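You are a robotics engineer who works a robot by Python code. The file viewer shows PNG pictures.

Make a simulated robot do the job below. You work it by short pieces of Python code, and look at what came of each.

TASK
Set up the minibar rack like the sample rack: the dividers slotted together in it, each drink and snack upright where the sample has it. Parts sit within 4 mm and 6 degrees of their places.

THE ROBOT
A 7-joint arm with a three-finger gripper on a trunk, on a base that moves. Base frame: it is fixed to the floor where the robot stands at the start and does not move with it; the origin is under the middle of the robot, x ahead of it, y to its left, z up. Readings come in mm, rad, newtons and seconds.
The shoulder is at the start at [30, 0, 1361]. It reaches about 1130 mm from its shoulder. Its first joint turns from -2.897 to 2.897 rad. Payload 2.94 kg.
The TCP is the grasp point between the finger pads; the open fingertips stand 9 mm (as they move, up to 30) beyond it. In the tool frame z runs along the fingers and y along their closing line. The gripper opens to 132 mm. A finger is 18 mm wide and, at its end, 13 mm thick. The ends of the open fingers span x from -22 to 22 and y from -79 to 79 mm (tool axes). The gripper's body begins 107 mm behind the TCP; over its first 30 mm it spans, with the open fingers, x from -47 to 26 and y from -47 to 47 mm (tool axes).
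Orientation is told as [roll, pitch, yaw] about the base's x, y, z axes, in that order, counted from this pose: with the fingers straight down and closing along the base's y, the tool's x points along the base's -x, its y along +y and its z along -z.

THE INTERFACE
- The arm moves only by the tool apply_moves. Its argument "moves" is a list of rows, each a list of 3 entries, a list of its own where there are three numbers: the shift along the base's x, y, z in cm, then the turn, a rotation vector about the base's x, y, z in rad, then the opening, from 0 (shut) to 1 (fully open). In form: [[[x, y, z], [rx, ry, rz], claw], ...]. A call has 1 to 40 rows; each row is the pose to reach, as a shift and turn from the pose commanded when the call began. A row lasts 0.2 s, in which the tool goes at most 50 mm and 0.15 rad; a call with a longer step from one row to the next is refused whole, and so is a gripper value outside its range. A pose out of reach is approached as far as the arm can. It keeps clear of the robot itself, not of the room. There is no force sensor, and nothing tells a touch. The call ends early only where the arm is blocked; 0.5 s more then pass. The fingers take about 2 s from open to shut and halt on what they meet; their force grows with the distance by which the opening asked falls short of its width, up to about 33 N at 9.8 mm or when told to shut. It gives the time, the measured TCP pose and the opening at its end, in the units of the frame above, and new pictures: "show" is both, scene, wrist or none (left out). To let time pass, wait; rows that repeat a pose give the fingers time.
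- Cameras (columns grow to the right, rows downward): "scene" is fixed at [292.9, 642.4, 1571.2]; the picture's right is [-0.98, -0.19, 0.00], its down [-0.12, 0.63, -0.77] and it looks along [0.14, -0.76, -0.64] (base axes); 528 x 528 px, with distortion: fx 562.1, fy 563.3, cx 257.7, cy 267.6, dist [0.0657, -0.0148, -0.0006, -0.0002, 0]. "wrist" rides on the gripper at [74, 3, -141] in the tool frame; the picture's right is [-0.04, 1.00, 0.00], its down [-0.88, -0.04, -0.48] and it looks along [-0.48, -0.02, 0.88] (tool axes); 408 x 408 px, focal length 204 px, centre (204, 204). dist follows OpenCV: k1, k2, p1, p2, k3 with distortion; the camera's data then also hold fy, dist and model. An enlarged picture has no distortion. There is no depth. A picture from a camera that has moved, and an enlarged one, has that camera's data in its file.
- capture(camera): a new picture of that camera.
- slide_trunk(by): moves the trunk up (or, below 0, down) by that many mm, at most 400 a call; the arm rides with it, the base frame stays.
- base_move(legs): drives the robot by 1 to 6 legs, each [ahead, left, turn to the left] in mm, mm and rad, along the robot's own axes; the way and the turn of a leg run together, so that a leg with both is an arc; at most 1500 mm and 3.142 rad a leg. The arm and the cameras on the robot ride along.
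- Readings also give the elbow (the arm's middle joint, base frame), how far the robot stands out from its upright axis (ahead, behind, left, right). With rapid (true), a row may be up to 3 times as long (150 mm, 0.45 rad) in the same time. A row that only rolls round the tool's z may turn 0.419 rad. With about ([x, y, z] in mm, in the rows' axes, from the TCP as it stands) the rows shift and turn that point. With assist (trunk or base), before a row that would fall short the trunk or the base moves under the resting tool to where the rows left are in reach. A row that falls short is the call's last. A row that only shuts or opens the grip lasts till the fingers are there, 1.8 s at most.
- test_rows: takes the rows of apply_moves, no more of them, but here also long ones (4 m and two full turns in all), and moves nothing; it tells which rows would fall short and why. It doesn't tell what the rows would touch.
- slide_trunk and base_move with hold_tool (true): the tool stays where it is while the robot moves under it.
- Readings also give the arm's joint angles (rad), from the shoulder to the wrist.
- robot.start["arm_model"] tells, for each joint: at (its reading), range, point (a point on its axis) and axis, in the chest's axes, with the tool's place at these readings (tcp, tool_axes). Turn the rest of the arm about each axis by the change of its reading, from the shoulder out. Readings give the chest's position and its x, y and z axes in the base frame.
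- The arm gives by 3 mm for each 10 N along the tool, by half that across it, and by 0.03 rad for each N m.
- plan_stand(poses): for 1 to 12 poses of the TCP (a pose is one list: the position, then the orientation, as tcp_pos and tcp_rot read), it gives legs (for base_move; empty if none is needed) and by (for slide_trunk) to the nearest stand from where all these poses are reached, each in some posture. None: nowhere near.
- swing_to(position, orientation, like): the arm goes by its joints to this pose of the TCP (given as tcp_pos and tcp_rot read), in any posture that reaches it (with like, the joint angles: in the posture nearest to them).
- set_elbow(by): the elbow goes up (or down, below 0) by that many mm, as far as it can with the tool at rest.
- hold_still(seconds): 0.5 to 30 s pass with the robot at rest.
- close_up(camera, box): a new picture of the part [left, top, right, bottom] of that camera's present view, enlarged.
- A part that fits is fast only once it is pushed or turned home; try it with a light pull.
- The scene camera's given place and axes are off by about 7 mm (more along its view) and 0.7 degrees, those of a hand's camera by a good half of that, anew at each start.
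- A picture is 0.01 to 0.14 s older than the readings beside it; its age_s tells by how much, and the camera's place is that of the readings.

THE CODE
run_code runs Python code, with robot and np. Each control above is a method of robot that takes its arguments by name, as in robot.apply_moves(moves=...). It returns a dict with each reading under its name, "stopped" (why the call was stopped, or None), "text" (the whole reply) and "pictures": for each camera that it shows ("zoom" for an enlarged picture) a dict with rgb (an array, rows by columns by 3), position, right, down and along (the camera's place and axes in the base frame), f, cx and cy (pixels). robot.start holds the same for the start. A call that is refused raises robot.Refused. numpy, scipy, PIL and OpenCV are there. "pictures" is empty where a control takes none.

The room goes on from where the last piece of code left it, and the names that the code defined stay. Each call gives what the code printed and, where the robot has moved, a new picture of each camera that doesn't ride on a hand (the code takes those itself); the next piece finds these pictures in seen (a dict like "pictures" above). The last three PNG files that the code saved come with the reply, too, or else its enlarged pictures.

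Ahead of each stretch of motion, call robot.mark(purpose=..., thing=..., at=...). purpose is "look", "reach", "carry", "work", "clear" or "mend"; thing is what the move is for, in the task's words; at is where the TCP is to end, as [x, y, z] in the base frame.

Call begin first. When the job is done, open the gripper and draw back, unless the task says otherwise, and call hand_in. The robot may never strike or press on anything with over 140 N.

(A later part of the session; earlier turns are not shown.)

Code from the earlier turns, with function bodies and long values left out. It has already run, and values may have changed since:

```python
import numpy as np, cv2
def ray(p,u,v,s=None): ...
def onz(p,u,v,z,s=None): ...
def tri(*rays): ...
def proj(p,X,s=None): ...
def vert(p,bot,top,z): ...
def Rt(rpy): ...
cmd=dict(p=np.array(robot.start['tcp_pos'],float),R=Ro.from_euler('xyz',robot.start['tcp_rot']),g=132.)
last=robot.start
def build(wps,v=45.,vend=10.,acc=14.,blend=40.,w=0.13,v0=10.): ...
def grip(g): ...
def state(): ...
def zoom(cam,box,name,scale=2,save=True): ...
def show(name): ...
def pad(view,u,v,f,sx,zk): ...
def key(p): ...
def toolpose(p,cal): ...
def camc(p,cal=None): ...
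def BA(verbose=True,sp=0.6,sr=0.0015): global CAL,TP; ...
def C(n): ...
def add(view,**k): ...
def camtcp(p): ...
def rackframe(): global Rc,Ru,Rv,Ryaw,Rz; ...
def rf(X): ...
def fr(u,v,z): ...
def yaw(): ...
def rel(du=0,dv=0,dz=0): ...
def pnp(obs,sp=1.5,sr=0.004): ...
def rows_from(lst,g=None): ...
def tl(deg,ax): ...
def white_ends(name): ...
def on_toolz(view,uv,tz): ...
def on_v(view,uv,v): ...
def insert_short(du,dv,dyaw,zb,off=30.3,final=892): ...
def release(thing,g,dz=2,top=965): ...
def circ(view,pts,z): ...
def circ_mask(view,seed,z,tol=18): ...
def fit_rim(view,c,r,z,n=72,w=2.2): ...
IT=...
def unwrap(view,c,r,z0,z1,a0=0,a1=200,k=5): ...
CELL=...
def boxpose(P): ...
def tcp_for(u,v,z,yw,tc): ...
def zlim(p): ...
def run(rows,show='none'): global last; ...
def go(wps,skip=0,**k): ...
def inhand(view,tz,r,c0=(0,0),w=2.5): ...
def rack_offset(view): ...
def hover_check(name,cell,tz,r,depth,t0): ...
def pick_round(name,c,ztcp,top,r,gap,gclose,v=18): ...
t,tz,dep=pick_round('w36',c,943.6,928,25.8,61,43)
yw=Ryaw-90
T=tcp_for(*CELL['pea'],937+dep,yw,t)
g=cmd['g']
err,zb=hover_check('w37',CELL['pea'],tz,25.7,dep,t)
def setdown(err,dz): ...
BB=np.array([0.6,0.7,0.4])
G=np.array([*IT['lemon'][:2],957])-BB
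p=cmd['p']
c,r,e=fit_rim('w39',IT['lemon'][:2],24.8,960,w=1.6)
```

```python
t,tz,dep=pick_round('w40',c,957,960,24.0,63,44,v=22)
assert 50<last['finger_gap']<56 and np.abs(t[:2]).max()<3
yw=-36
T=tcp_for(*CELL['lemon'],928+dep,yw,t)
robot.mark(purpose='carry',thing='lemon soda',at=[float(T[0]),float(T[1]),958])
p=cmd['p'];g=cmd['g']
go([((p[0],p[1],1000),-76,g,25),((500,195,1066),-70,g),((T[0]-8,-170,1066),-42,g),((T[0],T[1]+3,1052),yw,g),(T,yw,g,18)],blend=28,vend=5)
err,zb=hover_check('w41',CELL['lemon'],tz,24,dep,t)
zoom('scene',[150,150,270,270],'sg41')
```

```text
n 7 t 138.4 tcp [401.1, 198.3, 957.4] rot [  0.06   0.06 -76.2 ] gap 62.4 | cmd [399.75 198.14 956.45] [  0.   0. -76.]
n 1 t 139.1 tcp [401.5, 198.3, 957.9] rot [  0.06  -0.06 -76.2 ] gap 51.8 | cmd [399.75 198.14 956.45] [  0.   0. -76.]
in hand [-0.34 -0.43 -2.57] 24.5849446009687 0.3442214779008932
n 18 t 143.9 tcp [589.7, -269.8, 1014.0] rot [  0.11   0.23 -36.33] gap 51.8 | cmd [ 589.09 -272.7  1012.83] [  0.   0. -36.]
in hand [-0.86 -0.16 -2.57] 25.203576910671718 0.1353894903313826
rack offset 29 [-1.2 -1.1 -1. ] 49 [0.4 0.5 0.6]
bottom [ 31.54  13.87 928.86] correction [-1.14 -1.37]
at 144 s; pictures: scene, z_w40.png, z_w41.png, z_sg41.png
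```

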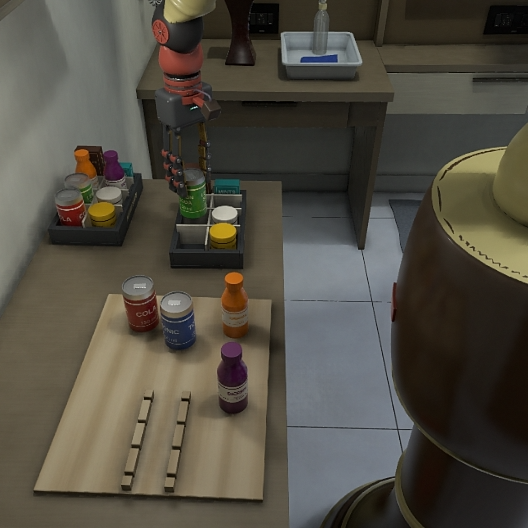

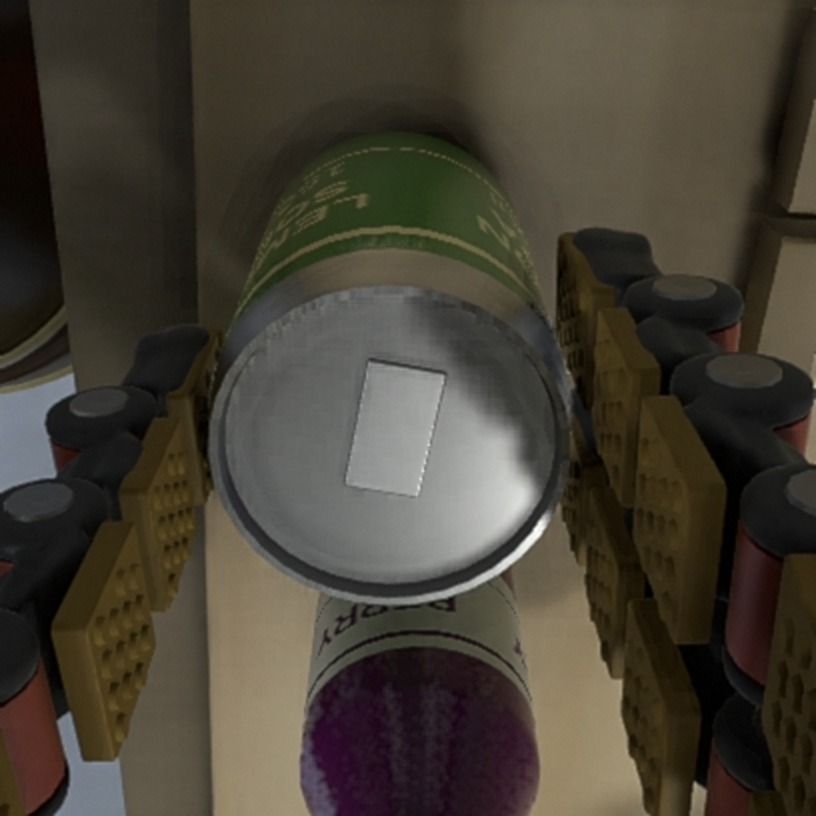

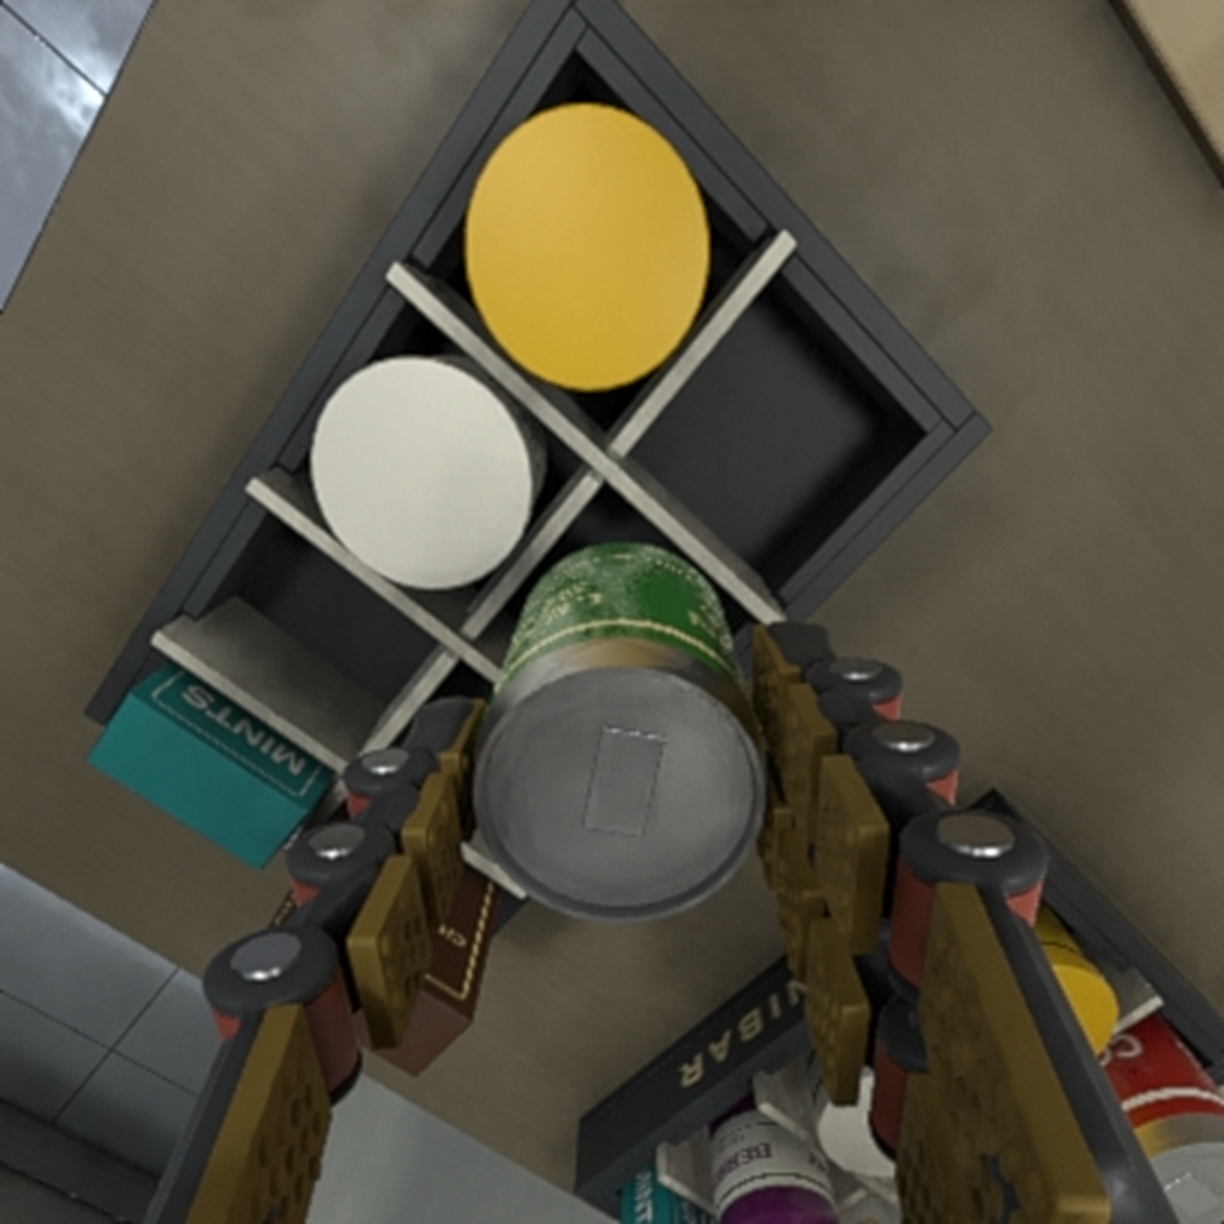

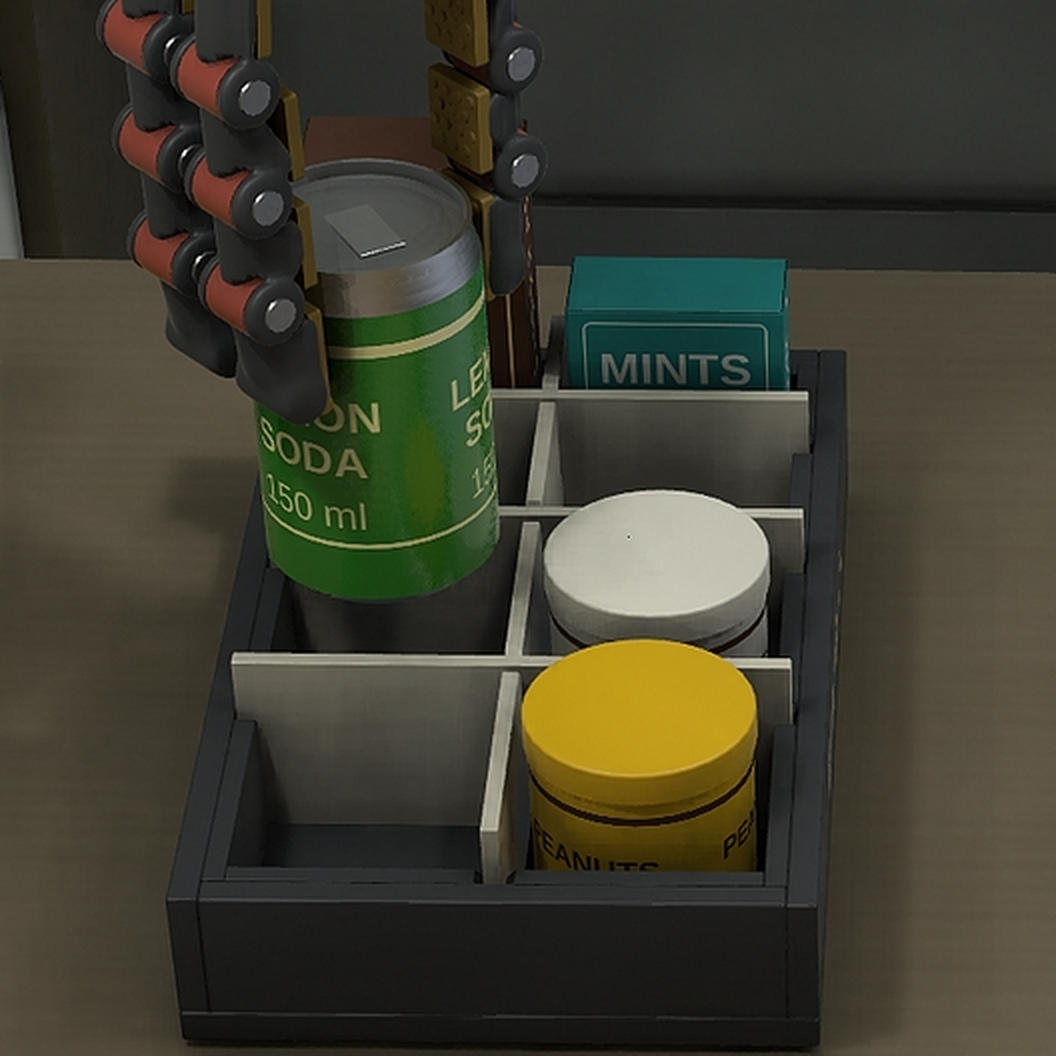

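```python
o=np.array([-1.1,.5])
for n in('pea','cash'):
    c_,r_,e_=fit_rim('w41',fr(*CELL[n],0)[:2],25.7,929.5);c2_,r2_,_=fit_rim('sg41',fr(*CELL[n],0)[:2],25.7,929.5);print(n,rf([*c_,0])[:2]-o,r_,rf([*c2_,0])[:2],r2_)
a=on_v('sg41',(266,535),13.9);b=on_v('sg41',(499,535),13.9);print(a,b,(a+b)/2)
print(on_toolz('w41',(628,543),dep-2),on_toolz('w40',(400,132),dep-2))
```

```text
pea [-30.75  73.92] 25.97709515031721 [-30.49  72.55] 25.894021235200185
cash [-31.06  13.28] 25.958744518466094 [-30.76  11.91] 25.876420844508445
[ 58.27  13.9  934.61] [  4.78  13.9  935.2 ] [ 31.53  13.9  934.9 ]
[25.28  2.41 83.13] [25.11  2.38 83.13]
at 144 s; pictures: none, as the robot has not moved
```

```python
setdown([-1.1,-1.2],-55.6)
zoom('scene',[150,150,270,270],'sg42')
assert last['tcp_pos'][2]<962
release('lemon soda',62,dz=0.3,top=1000)
G=np.array([608.8,-7.0,957])-BB
robot.mark(purpose='reach',thing='cola',at=[float(a) for a in G])
p=cmd['p']
go([((p[0],p[1],1018),yaw(),62,30),((G[0],G[1]-10,1020),-16.5,68),((G[0],G[1],998),-16.5,68,22)],vend=6,blend=20)
zoom('wrist',[0,0,408,408],'w43',scale=3)
c,r,e=fit_rim('w43',(608.8,-7),25.2,960,w=1.4);print(c,r,e)
```

```text
n 6 t 145.4 tcp [589.8, -274.6, 958.2] rot [  0.23  -0.23 -35.92] gap 51.8 | cmd [ 588.21 -274.07  957.23] [  0.   0. -36.]
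n 2 t 146.4 tcp [589.1, -273.3, 958.2] rot [  0.23  -0.11 -35.92] gap 62.1 | cmd [ 588.21 -274.07  957.53] [  0.   0. -36.]
n 10 t 149.6 tcp [610.5, -5.9, 999.1] rot [  0.11   0.23 -16.84] gap 67.8 | cmd [608.2  -7.7 998. ] [  0.    0.  -16.5]
[609.36  -5.93] 24.03239751305651 0.3587983554877159
at 150 s; pictures: scene, z_sg42.png, z_w43.png
```

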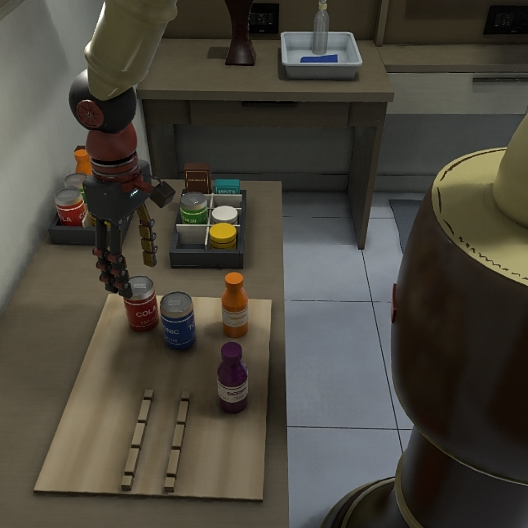

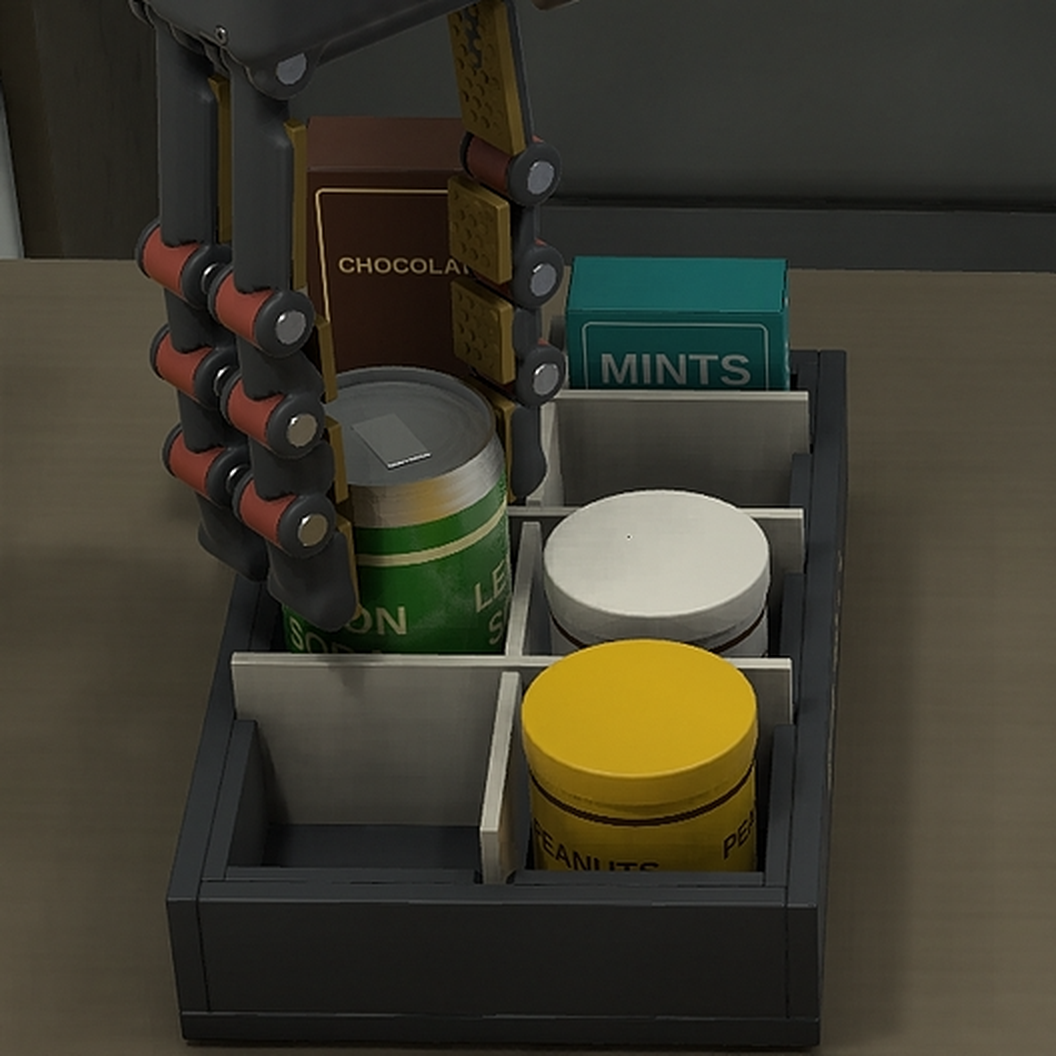

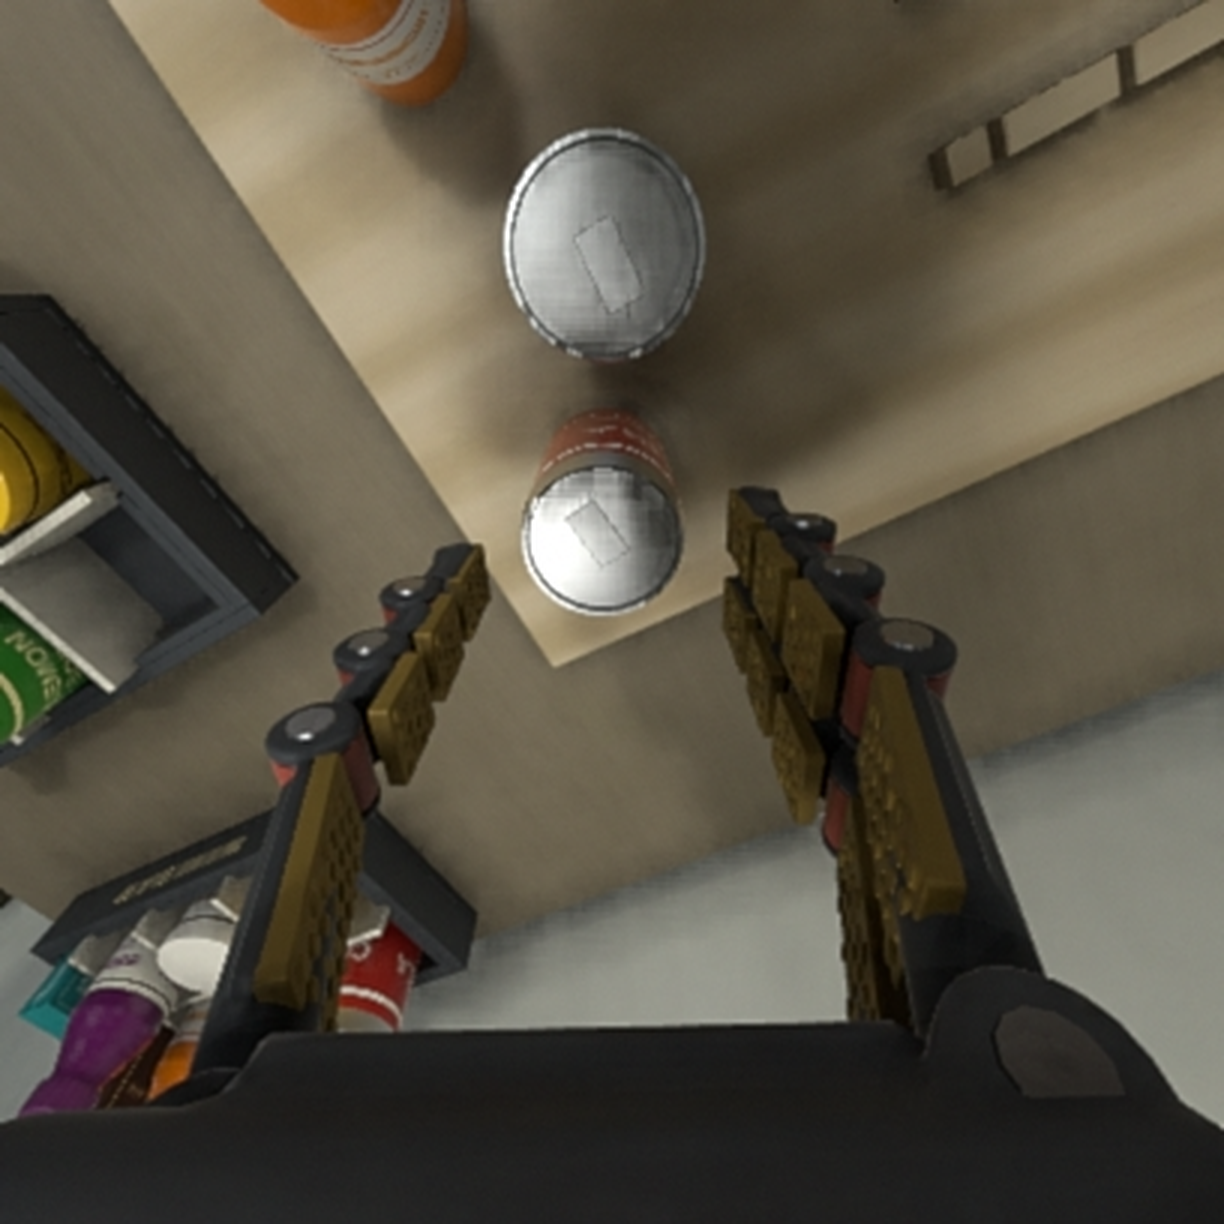

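```python
t,tz,dep=pick_round('w44',c,957,960,25.0,63,44,v=22)
assert 50<last['finger_gap']<56 and np.abs(t[:2]).max()<3
yw=Ryaw-90;BR=np.array([1.3,1.7,0.6])
T=tcp_for(*CELL['cola'],928+dep,yw,t)
robot.mark(purpose='carry',thing='cola',at=[float(T[0]),float(T[1]),958])
p=cmd['p'];g=cmd['g']
go([((p[0],p[1]-2,1036),-16.5,g,28),((T[0]+2,T[1]+14,1036),yw,g),(T,yw,g,16)],blend=30,vend=5)
err,zb=hover_check('w45',CELL['cola'],tz,25,dep,t)
zoom('scene',[150,150,270,270],'sg45')
```

```text
n 7 t 152.4 tcp [607.5, -6.1, 957.5] rot [ -0.17  -0.11 -16.73] gap 63.1 | cmd [607.06  -7.73 956.2 ] [  0.    0.  -16.5]
n 1 t 154.1 tcp [606.9, -6.1, 957.4] rot [  0.29   0.34 -16.67] gap 51.9 | cmd [607.06  -7.73 956.2 ] [  0.    0.  -16.5]
in hand [-0.96  0.25 -2.7 ] 24.498379736624937 0.2098394299571016
n 14 t 158.0 tcp [578.6, -210.6, 1014.8] rot [  0.06  -0.11 -79.87] gap 51.9 | cmd [ 578.05 -212.79 1012.4 ] [  0.     0.   -79.93]
in hand [-0.87 -0.23 -2.7 ] 24.67463810690794 0.3127026849432699
rack offset 17 [-1.2 -1.1 -0.8] 26 [-1.   -0.7  -0.32]
bottom [ 30.46  74.63 929.8 ] correction [-0.06 -1.23]
at 158 s; pictures: scene, z_w44.png, z_w45.png, z_sg45.png
```

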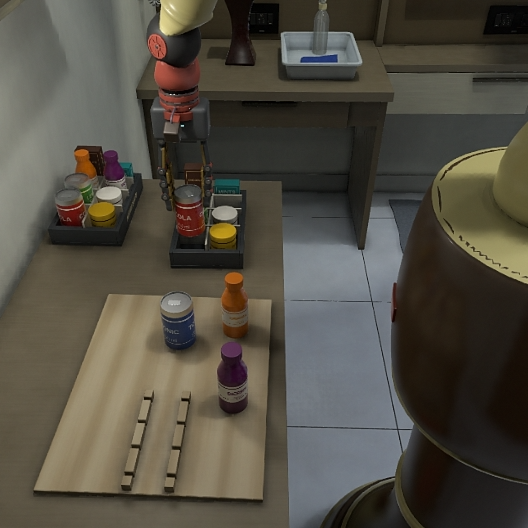

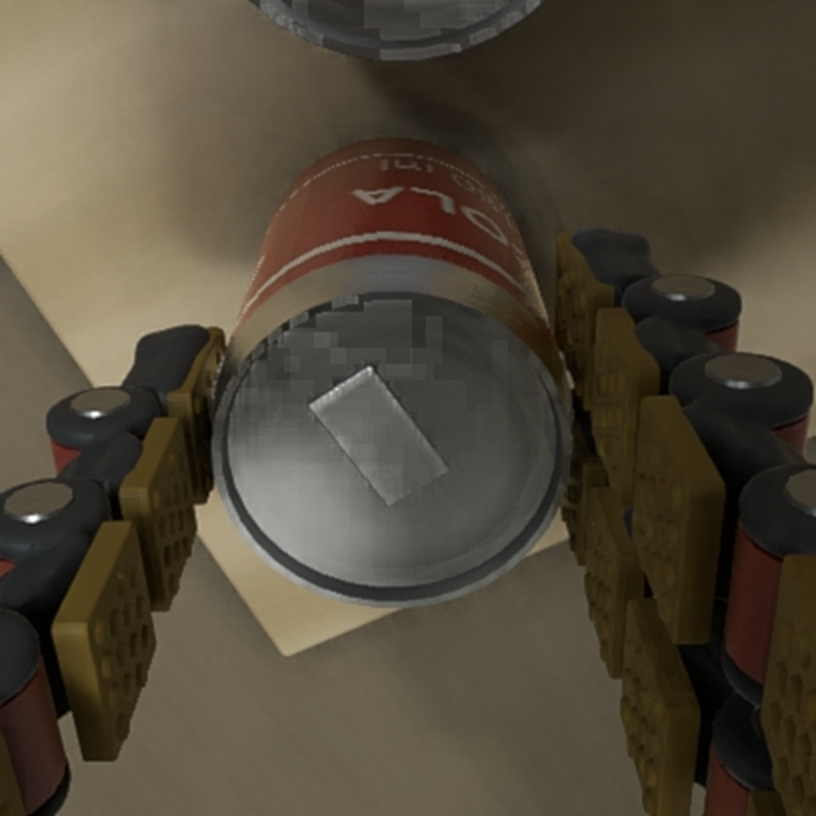

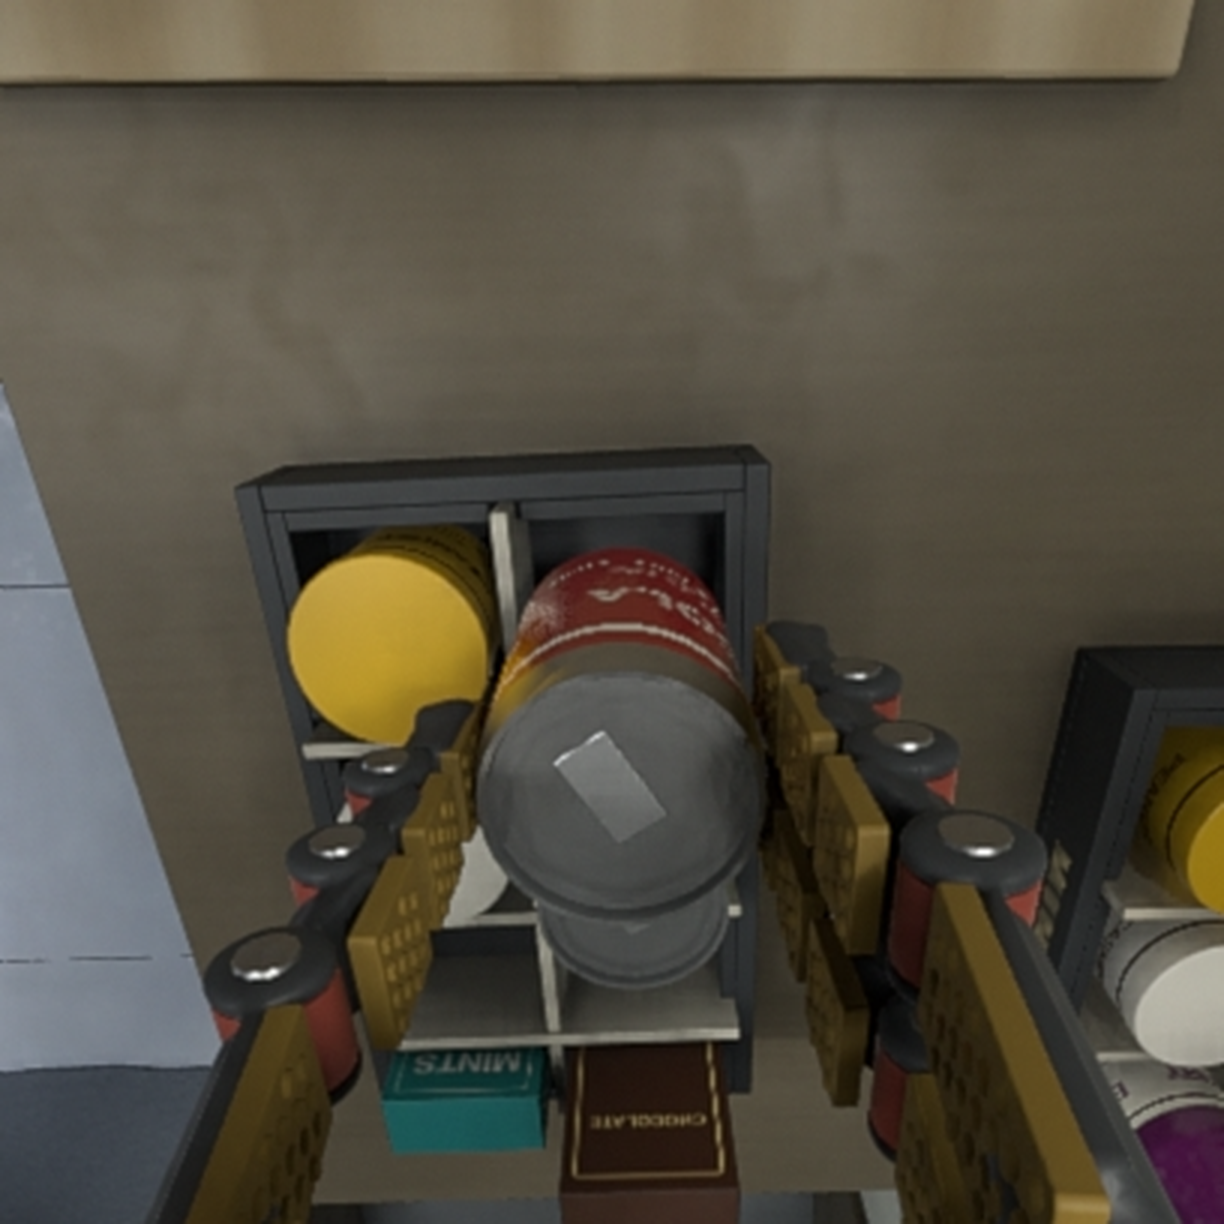

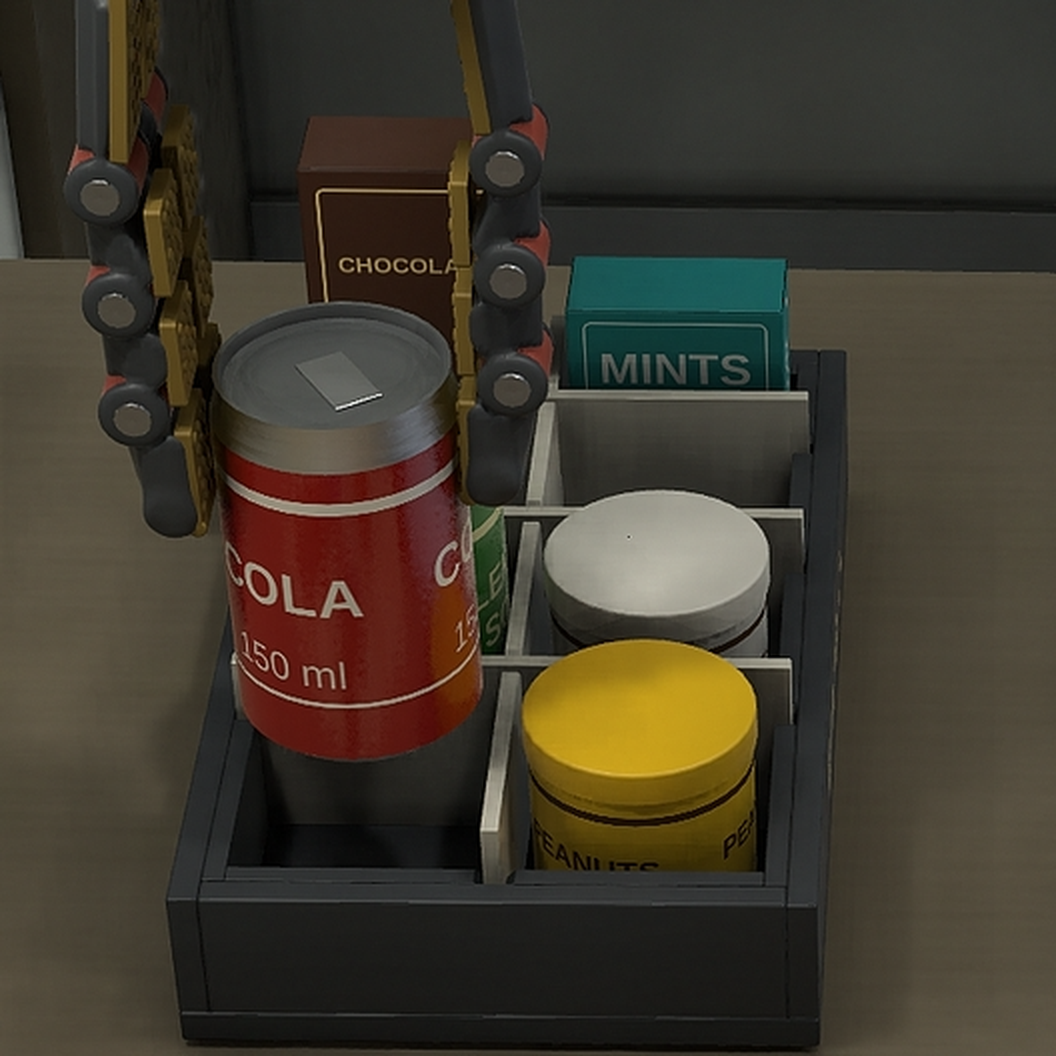

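```python
a=on_v('sg45',(238,700),74.3);b=on_v('sg45',(483,695),74.3);print((a+b)/2)
setdown([-0.1,-0.9],-55.4)
zoom('scene',[150,150,270,270],'sg46')
assert last['tcp_pos'][2]<962
release('cola',62,dz=0.3,top=1000)
BB=np.array([1.0,1.2,0.8])
G=np.array([*IT['orange'][:2],1001])-BB
robot.mark(purpose='reach',thing='orange juice',at=[float(a) for a in G])
p=cmd['p']
go([((p[0],p[1],1012),yaw(),62,30),((G[0]+25,G[1]-35,1050),-36,48),((G[0],G[1],1046),-30,46),((G[0],G[1],1026),-30,46,20)],vend=6,blend=22)
zoom('wrist',[0,0,408,408],'w47',scale=3)
c,r,e=fit_rim('w47',IT['orange'][:2],14.2,991,w=2.5);print(c,r,e)
```

```text
[ 30.43  74.3  932.6 ]
n 6 t 159.5 tcp [578.7, -212.1, 959.0] rot [  0.06  -0.11 -79.87] gap 51.9 | cmd [ 578.1  -213.69  957.  ] [  0.     0.   -79.93]
n 2 t 160.5 tcp [579.2, -212.3, 956.9] rot [  0.06   0.   -79.87] gap 62.5 | cmd [ 578.1  -213.69  957.3 ] [  0.     0.   -79.93]
n 11 t 164.2 tcp [449.0, -18.5, 1028.0] rot [  0.11   0.06 -30.14] gap 45.7 | cmd [ 449.1  -21.4 1026. ] [  0.   0. -30.]
[449.18 -19.77] 14.208712896988363 0.231899418084617
at 164 s; pictures: scene, z_sg46.png, z_w47.png
```

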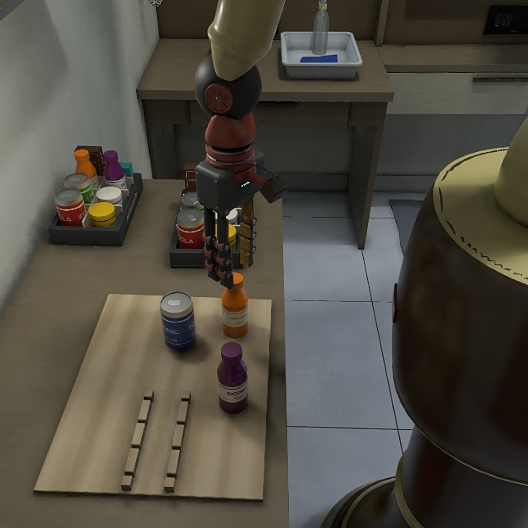

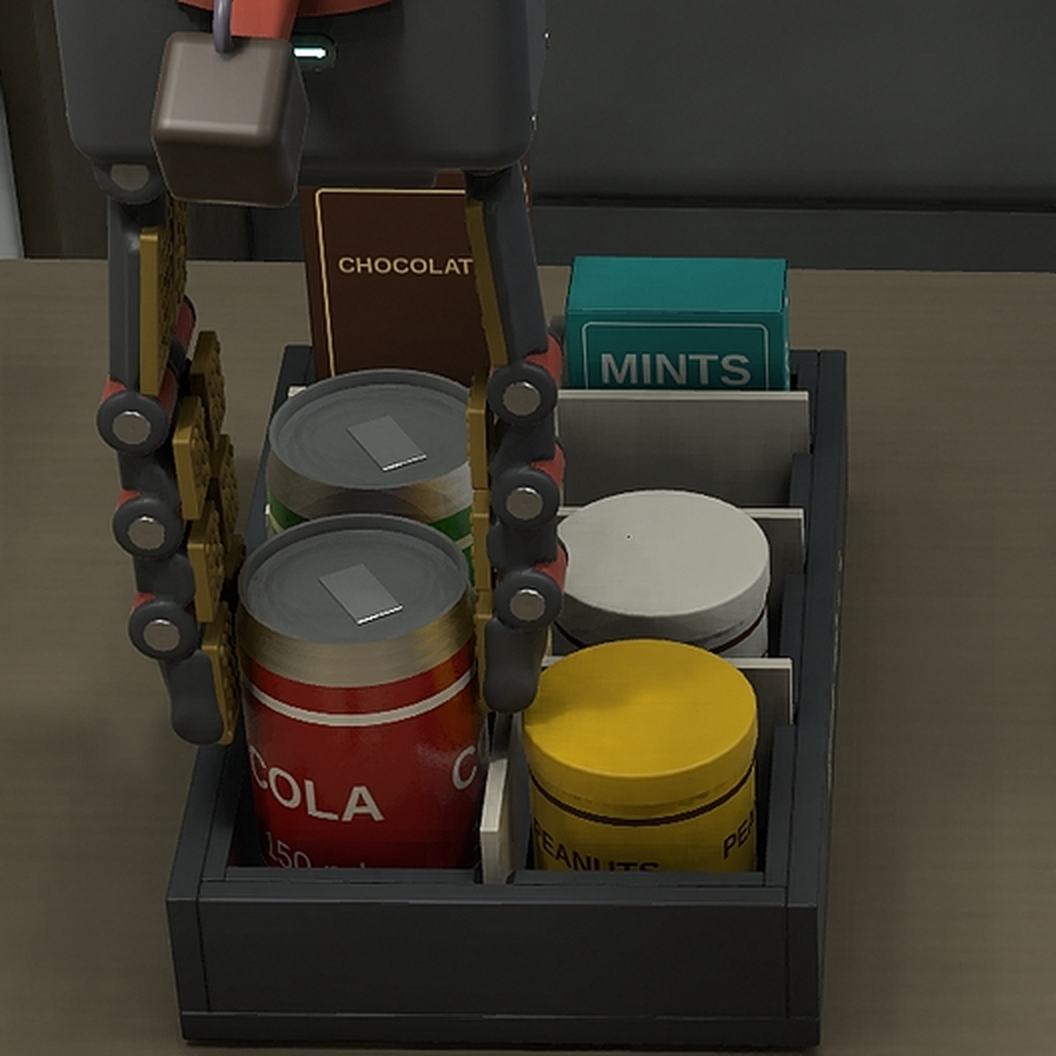

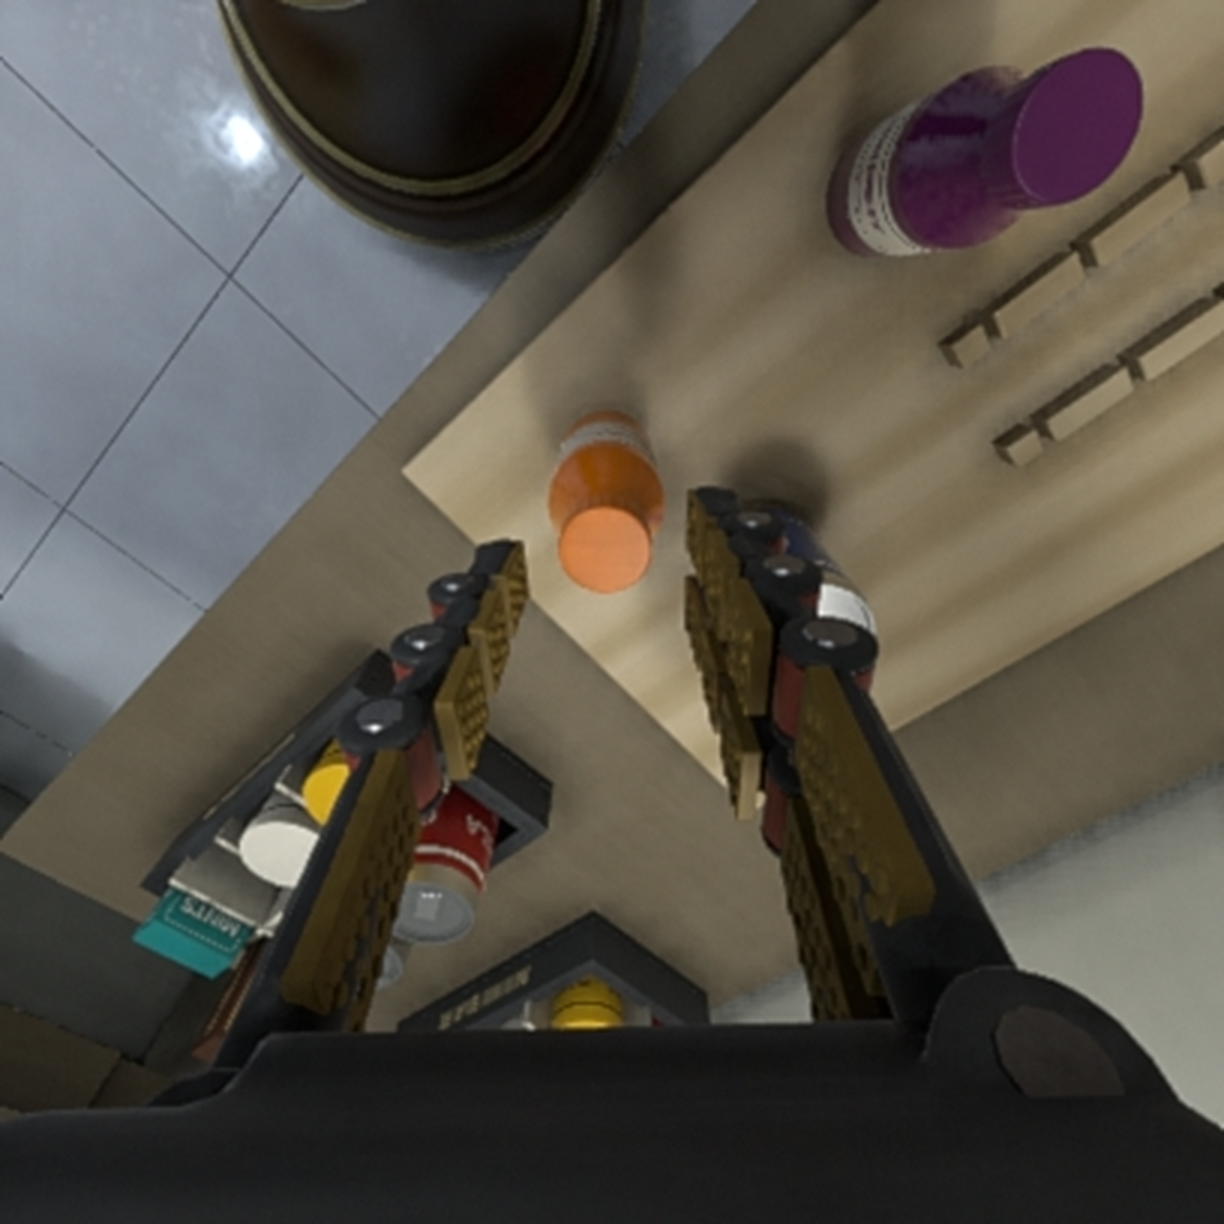

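```python
t,tz,dep=pick_round('w48',c+[0,0.3],1001,991,14.2,38,18,v=18)
assert 25<last['finger_gap']<31 and np.abs(t[:2]).max()<3
yw=Ryaw-90;BR=np.array([1.2,1.9,1.0])
T=tcp_for(*CELL['orange'],928+dep,yw,t)
robot.mark(purpose='carry',thing='orange juice',at=[float(T[0]),float(T[1]),1002])
p=cmd['p'];g=cmd['g']
go([((p[0],p[1],1040),-30,g,25),((480,-110,1104),-48,g,40),((T[0]-2,T[1]+1,1104),yw,g,40),(T,yw,g,14)],blend=16,vend=5,acc=10)
err,zb=hover_check('w49',CELL['orange'],tz,14.2,dep,t)
zoom('scene',[140,110,280,250],'sg49')
```

```text
n 7 t 166.0 tcp [450.1, -21.4, 1001.0] rot [  0.06   0.06 -30.14] gap 37.8 | cmd [449.28 -22.37 999.75] [  0.   0. -30.]
n 1 t 167.1 tcp [450.5, -21.2, 1000.2] rot [  0.06   0.06 -30.14] gap 28.5 | cmd [449.28 -22.37 999.75] [  0.   0. -30.]
in hand [0.12 0.19 9.73] 14.249130312918066 0.11599697085370408
n 15 t 171.2 tcp [601.0, -328.3, 1055.9] rot [  0.23  -0.17 -79.81] gap 28.5 | cmd [ 598.93 -329.63 1055.43] [  0.     0.   -79.93]
in hand [ 0.46 -0.06  9.73] 14.395416550449658 0.16234736279680906
rack offset 26 [0.23 0.55 0.7 ] 48 [-1.2 -1.  -0.9]
bottom [ 30.87 -43.75 927.47] correction [-0.47 -0.25]
at 171 s; pictures: scene, z_w48.png, z_w49.png, z_sg49.png
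```

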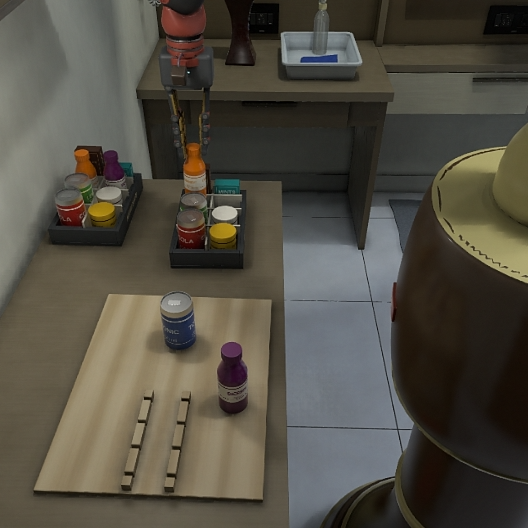

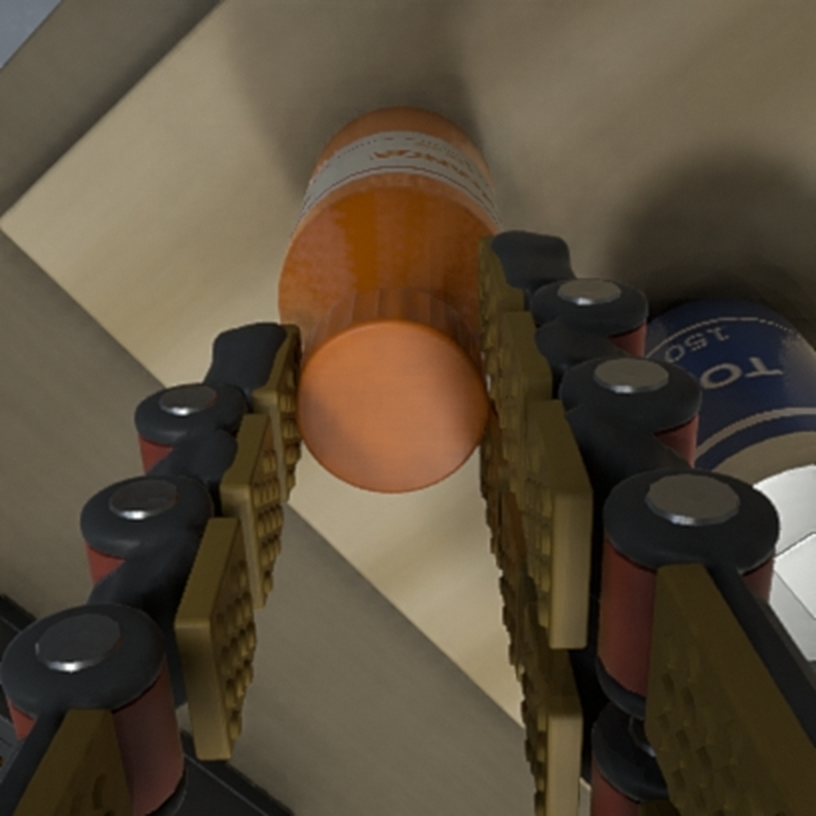

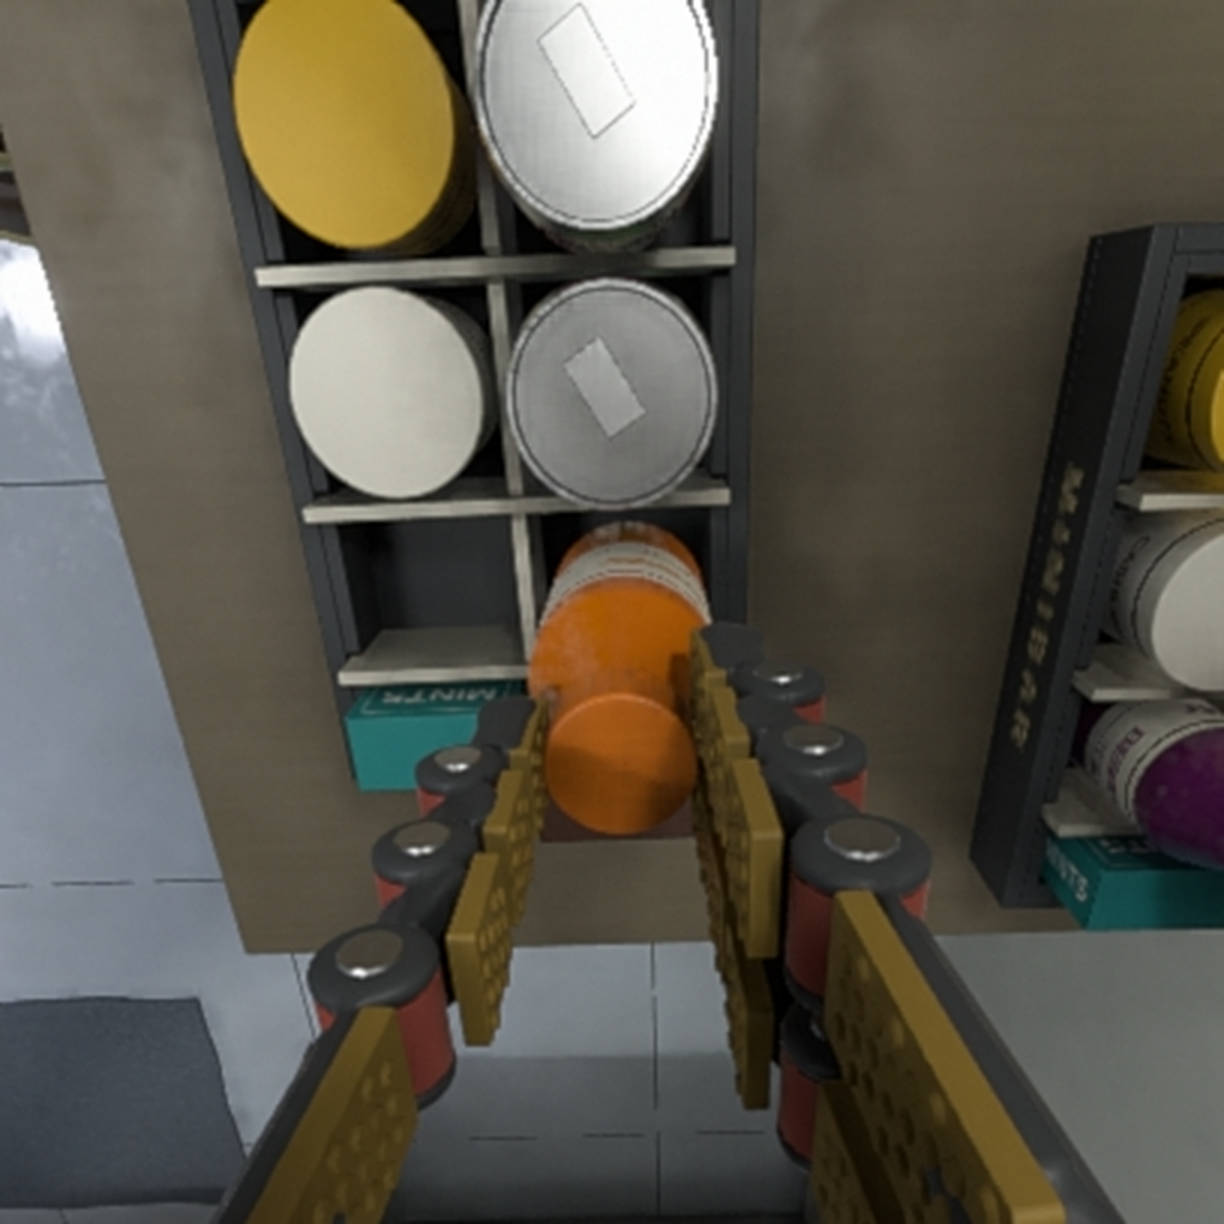

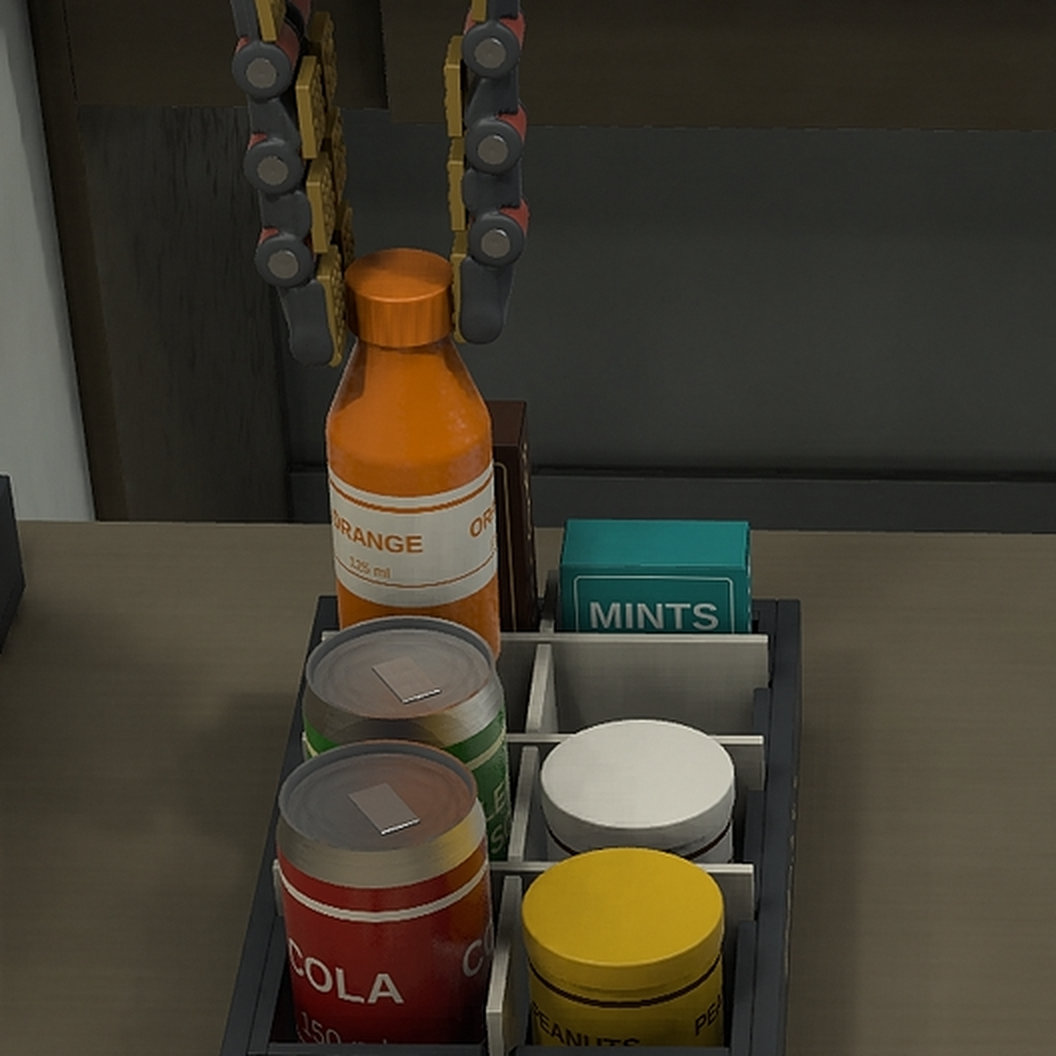

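```python
b0=on_toolz('w48',(404,106),dep-3);b1=on_toolz('w49',(628,522),dep-3);print(b0,b1)
a=on_v('sg49',(339,620),-43.8);b=on_v('sg49',(498,620),-43.8);print(a,b,(a+b)/2)
assert abs(b1[0]-b0[0])<1.2 and abs((a+b)[0]/2-30.87)<1.2
setdown([-0.5,-0.3-(b1[0]-b0[0]-0.3)],-54.6)
zoom('scene',[140,130,280,270],'sg50')
assert last['tcp_pos'][2]<1005
release('orange juice',39,dz=0.3,top=1035)
G=np.array([*IT['berry'][:2],1001])-BB
robot.mark(purpose='reach',thing='berry drink',at=[float(a) for a in G])
p=cmd['p']
go([((p[0],p[1],1050),yaw(),39,28),((G[0]+5,G[1]-12,1050),-25,46),((G[0],G[1],1026),-25,46,20)],vend=6,blend=18)
zoom('wrist',[0,0,408,408],'w51',scale=3)
c,r,e=fit_rim('w51',IT['berry'][:2],14.2,991,w=2.5);print(c,r,e)
```

```text
[ 21.9    3.11 125.43] [ 22.17   2.22 125.43]
[ 54.53 -43.8  941.71] [ 10.48 -43.8  942.17] [ 32.5  -43.8  941.94]
Traceback (most recent call last):
  File "code61", line 3, in <module>
    assert abs(b1[0]-b0[0])<1.2 and abs((a+b)[0]/2-30.87)<1.2
           ^^^^^^^^^^^^^^^^^^^^^^^^^^^^^^^^^^^^^^^^^^^^^^^^^^
AssertionError
at 171 s; pictures: none, as the robot has not moved
```

```python
print('cap',(on_v('sg49',(346,277),-43.8)+on_v('sg49',(454,277),-43.8))/2,'shoulder',(on_v('sg49',(327,440),-43.8)+on_v('sg49',(493,440),-43.8))/2)
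setdown([-1.7,-0.3],-54.6)
zoom('scene',[140,130,280,270],'sg50')
assert last['tcp_pos'][2]<1005
release('orange juice',39,dz=0.3,top=1035)
G=np.array([*IT['berry'][:2],1001])-BB
robot.mark(purpose='reach',thing='berry drink',at=[float(a) for a in G])
p=cmd['p']
go([((p[0],p[1],1050),yaw(),39,28),((G[0]+5,G[1]-12,1050),-25,46),((G[0],G[1],1026),-25,46,20)],vend=6,blend=18)
zoom('wrist',[0,0,408,408],'w51',scale=3)
c,r,e=fit_rim('w51',IT['berry'][:2],14.2,991,w=2.5);print(c,r,e)
```

```text
cap [  30.18  -43.8  1046.58] shoulder [ 30.93 -43.8  998.38]
n 6 t 172.8 tcp [598.0, -329.2, 1001.0] rot [  0.29   0.   -79.81] gap 28.5 | cmd [ 597.31 -330.22 1000.83] [  0.     0.   -79.93]
n 2 t 173.8 tcp [598.3, -329.6, 1003.5] rot [  0.29   0.   -79.81] gap 38.4 | cmd [ 597.31 -330.22 1001.13] [  0.     0.   -79.93]
n 15 t 178.1 tcp [420.0, 126.2, 1028.2] rot [  0.17  -0.11 -25.21] gap 44.8 | cmd [ 419.4  125.8 1026. ] [  0.   0. -25.]
[420.37 127.28] 14.310044387710084 0.22009274815636637
at 178 s; pictures: scene, z_sg50.png, z_w51.png
```

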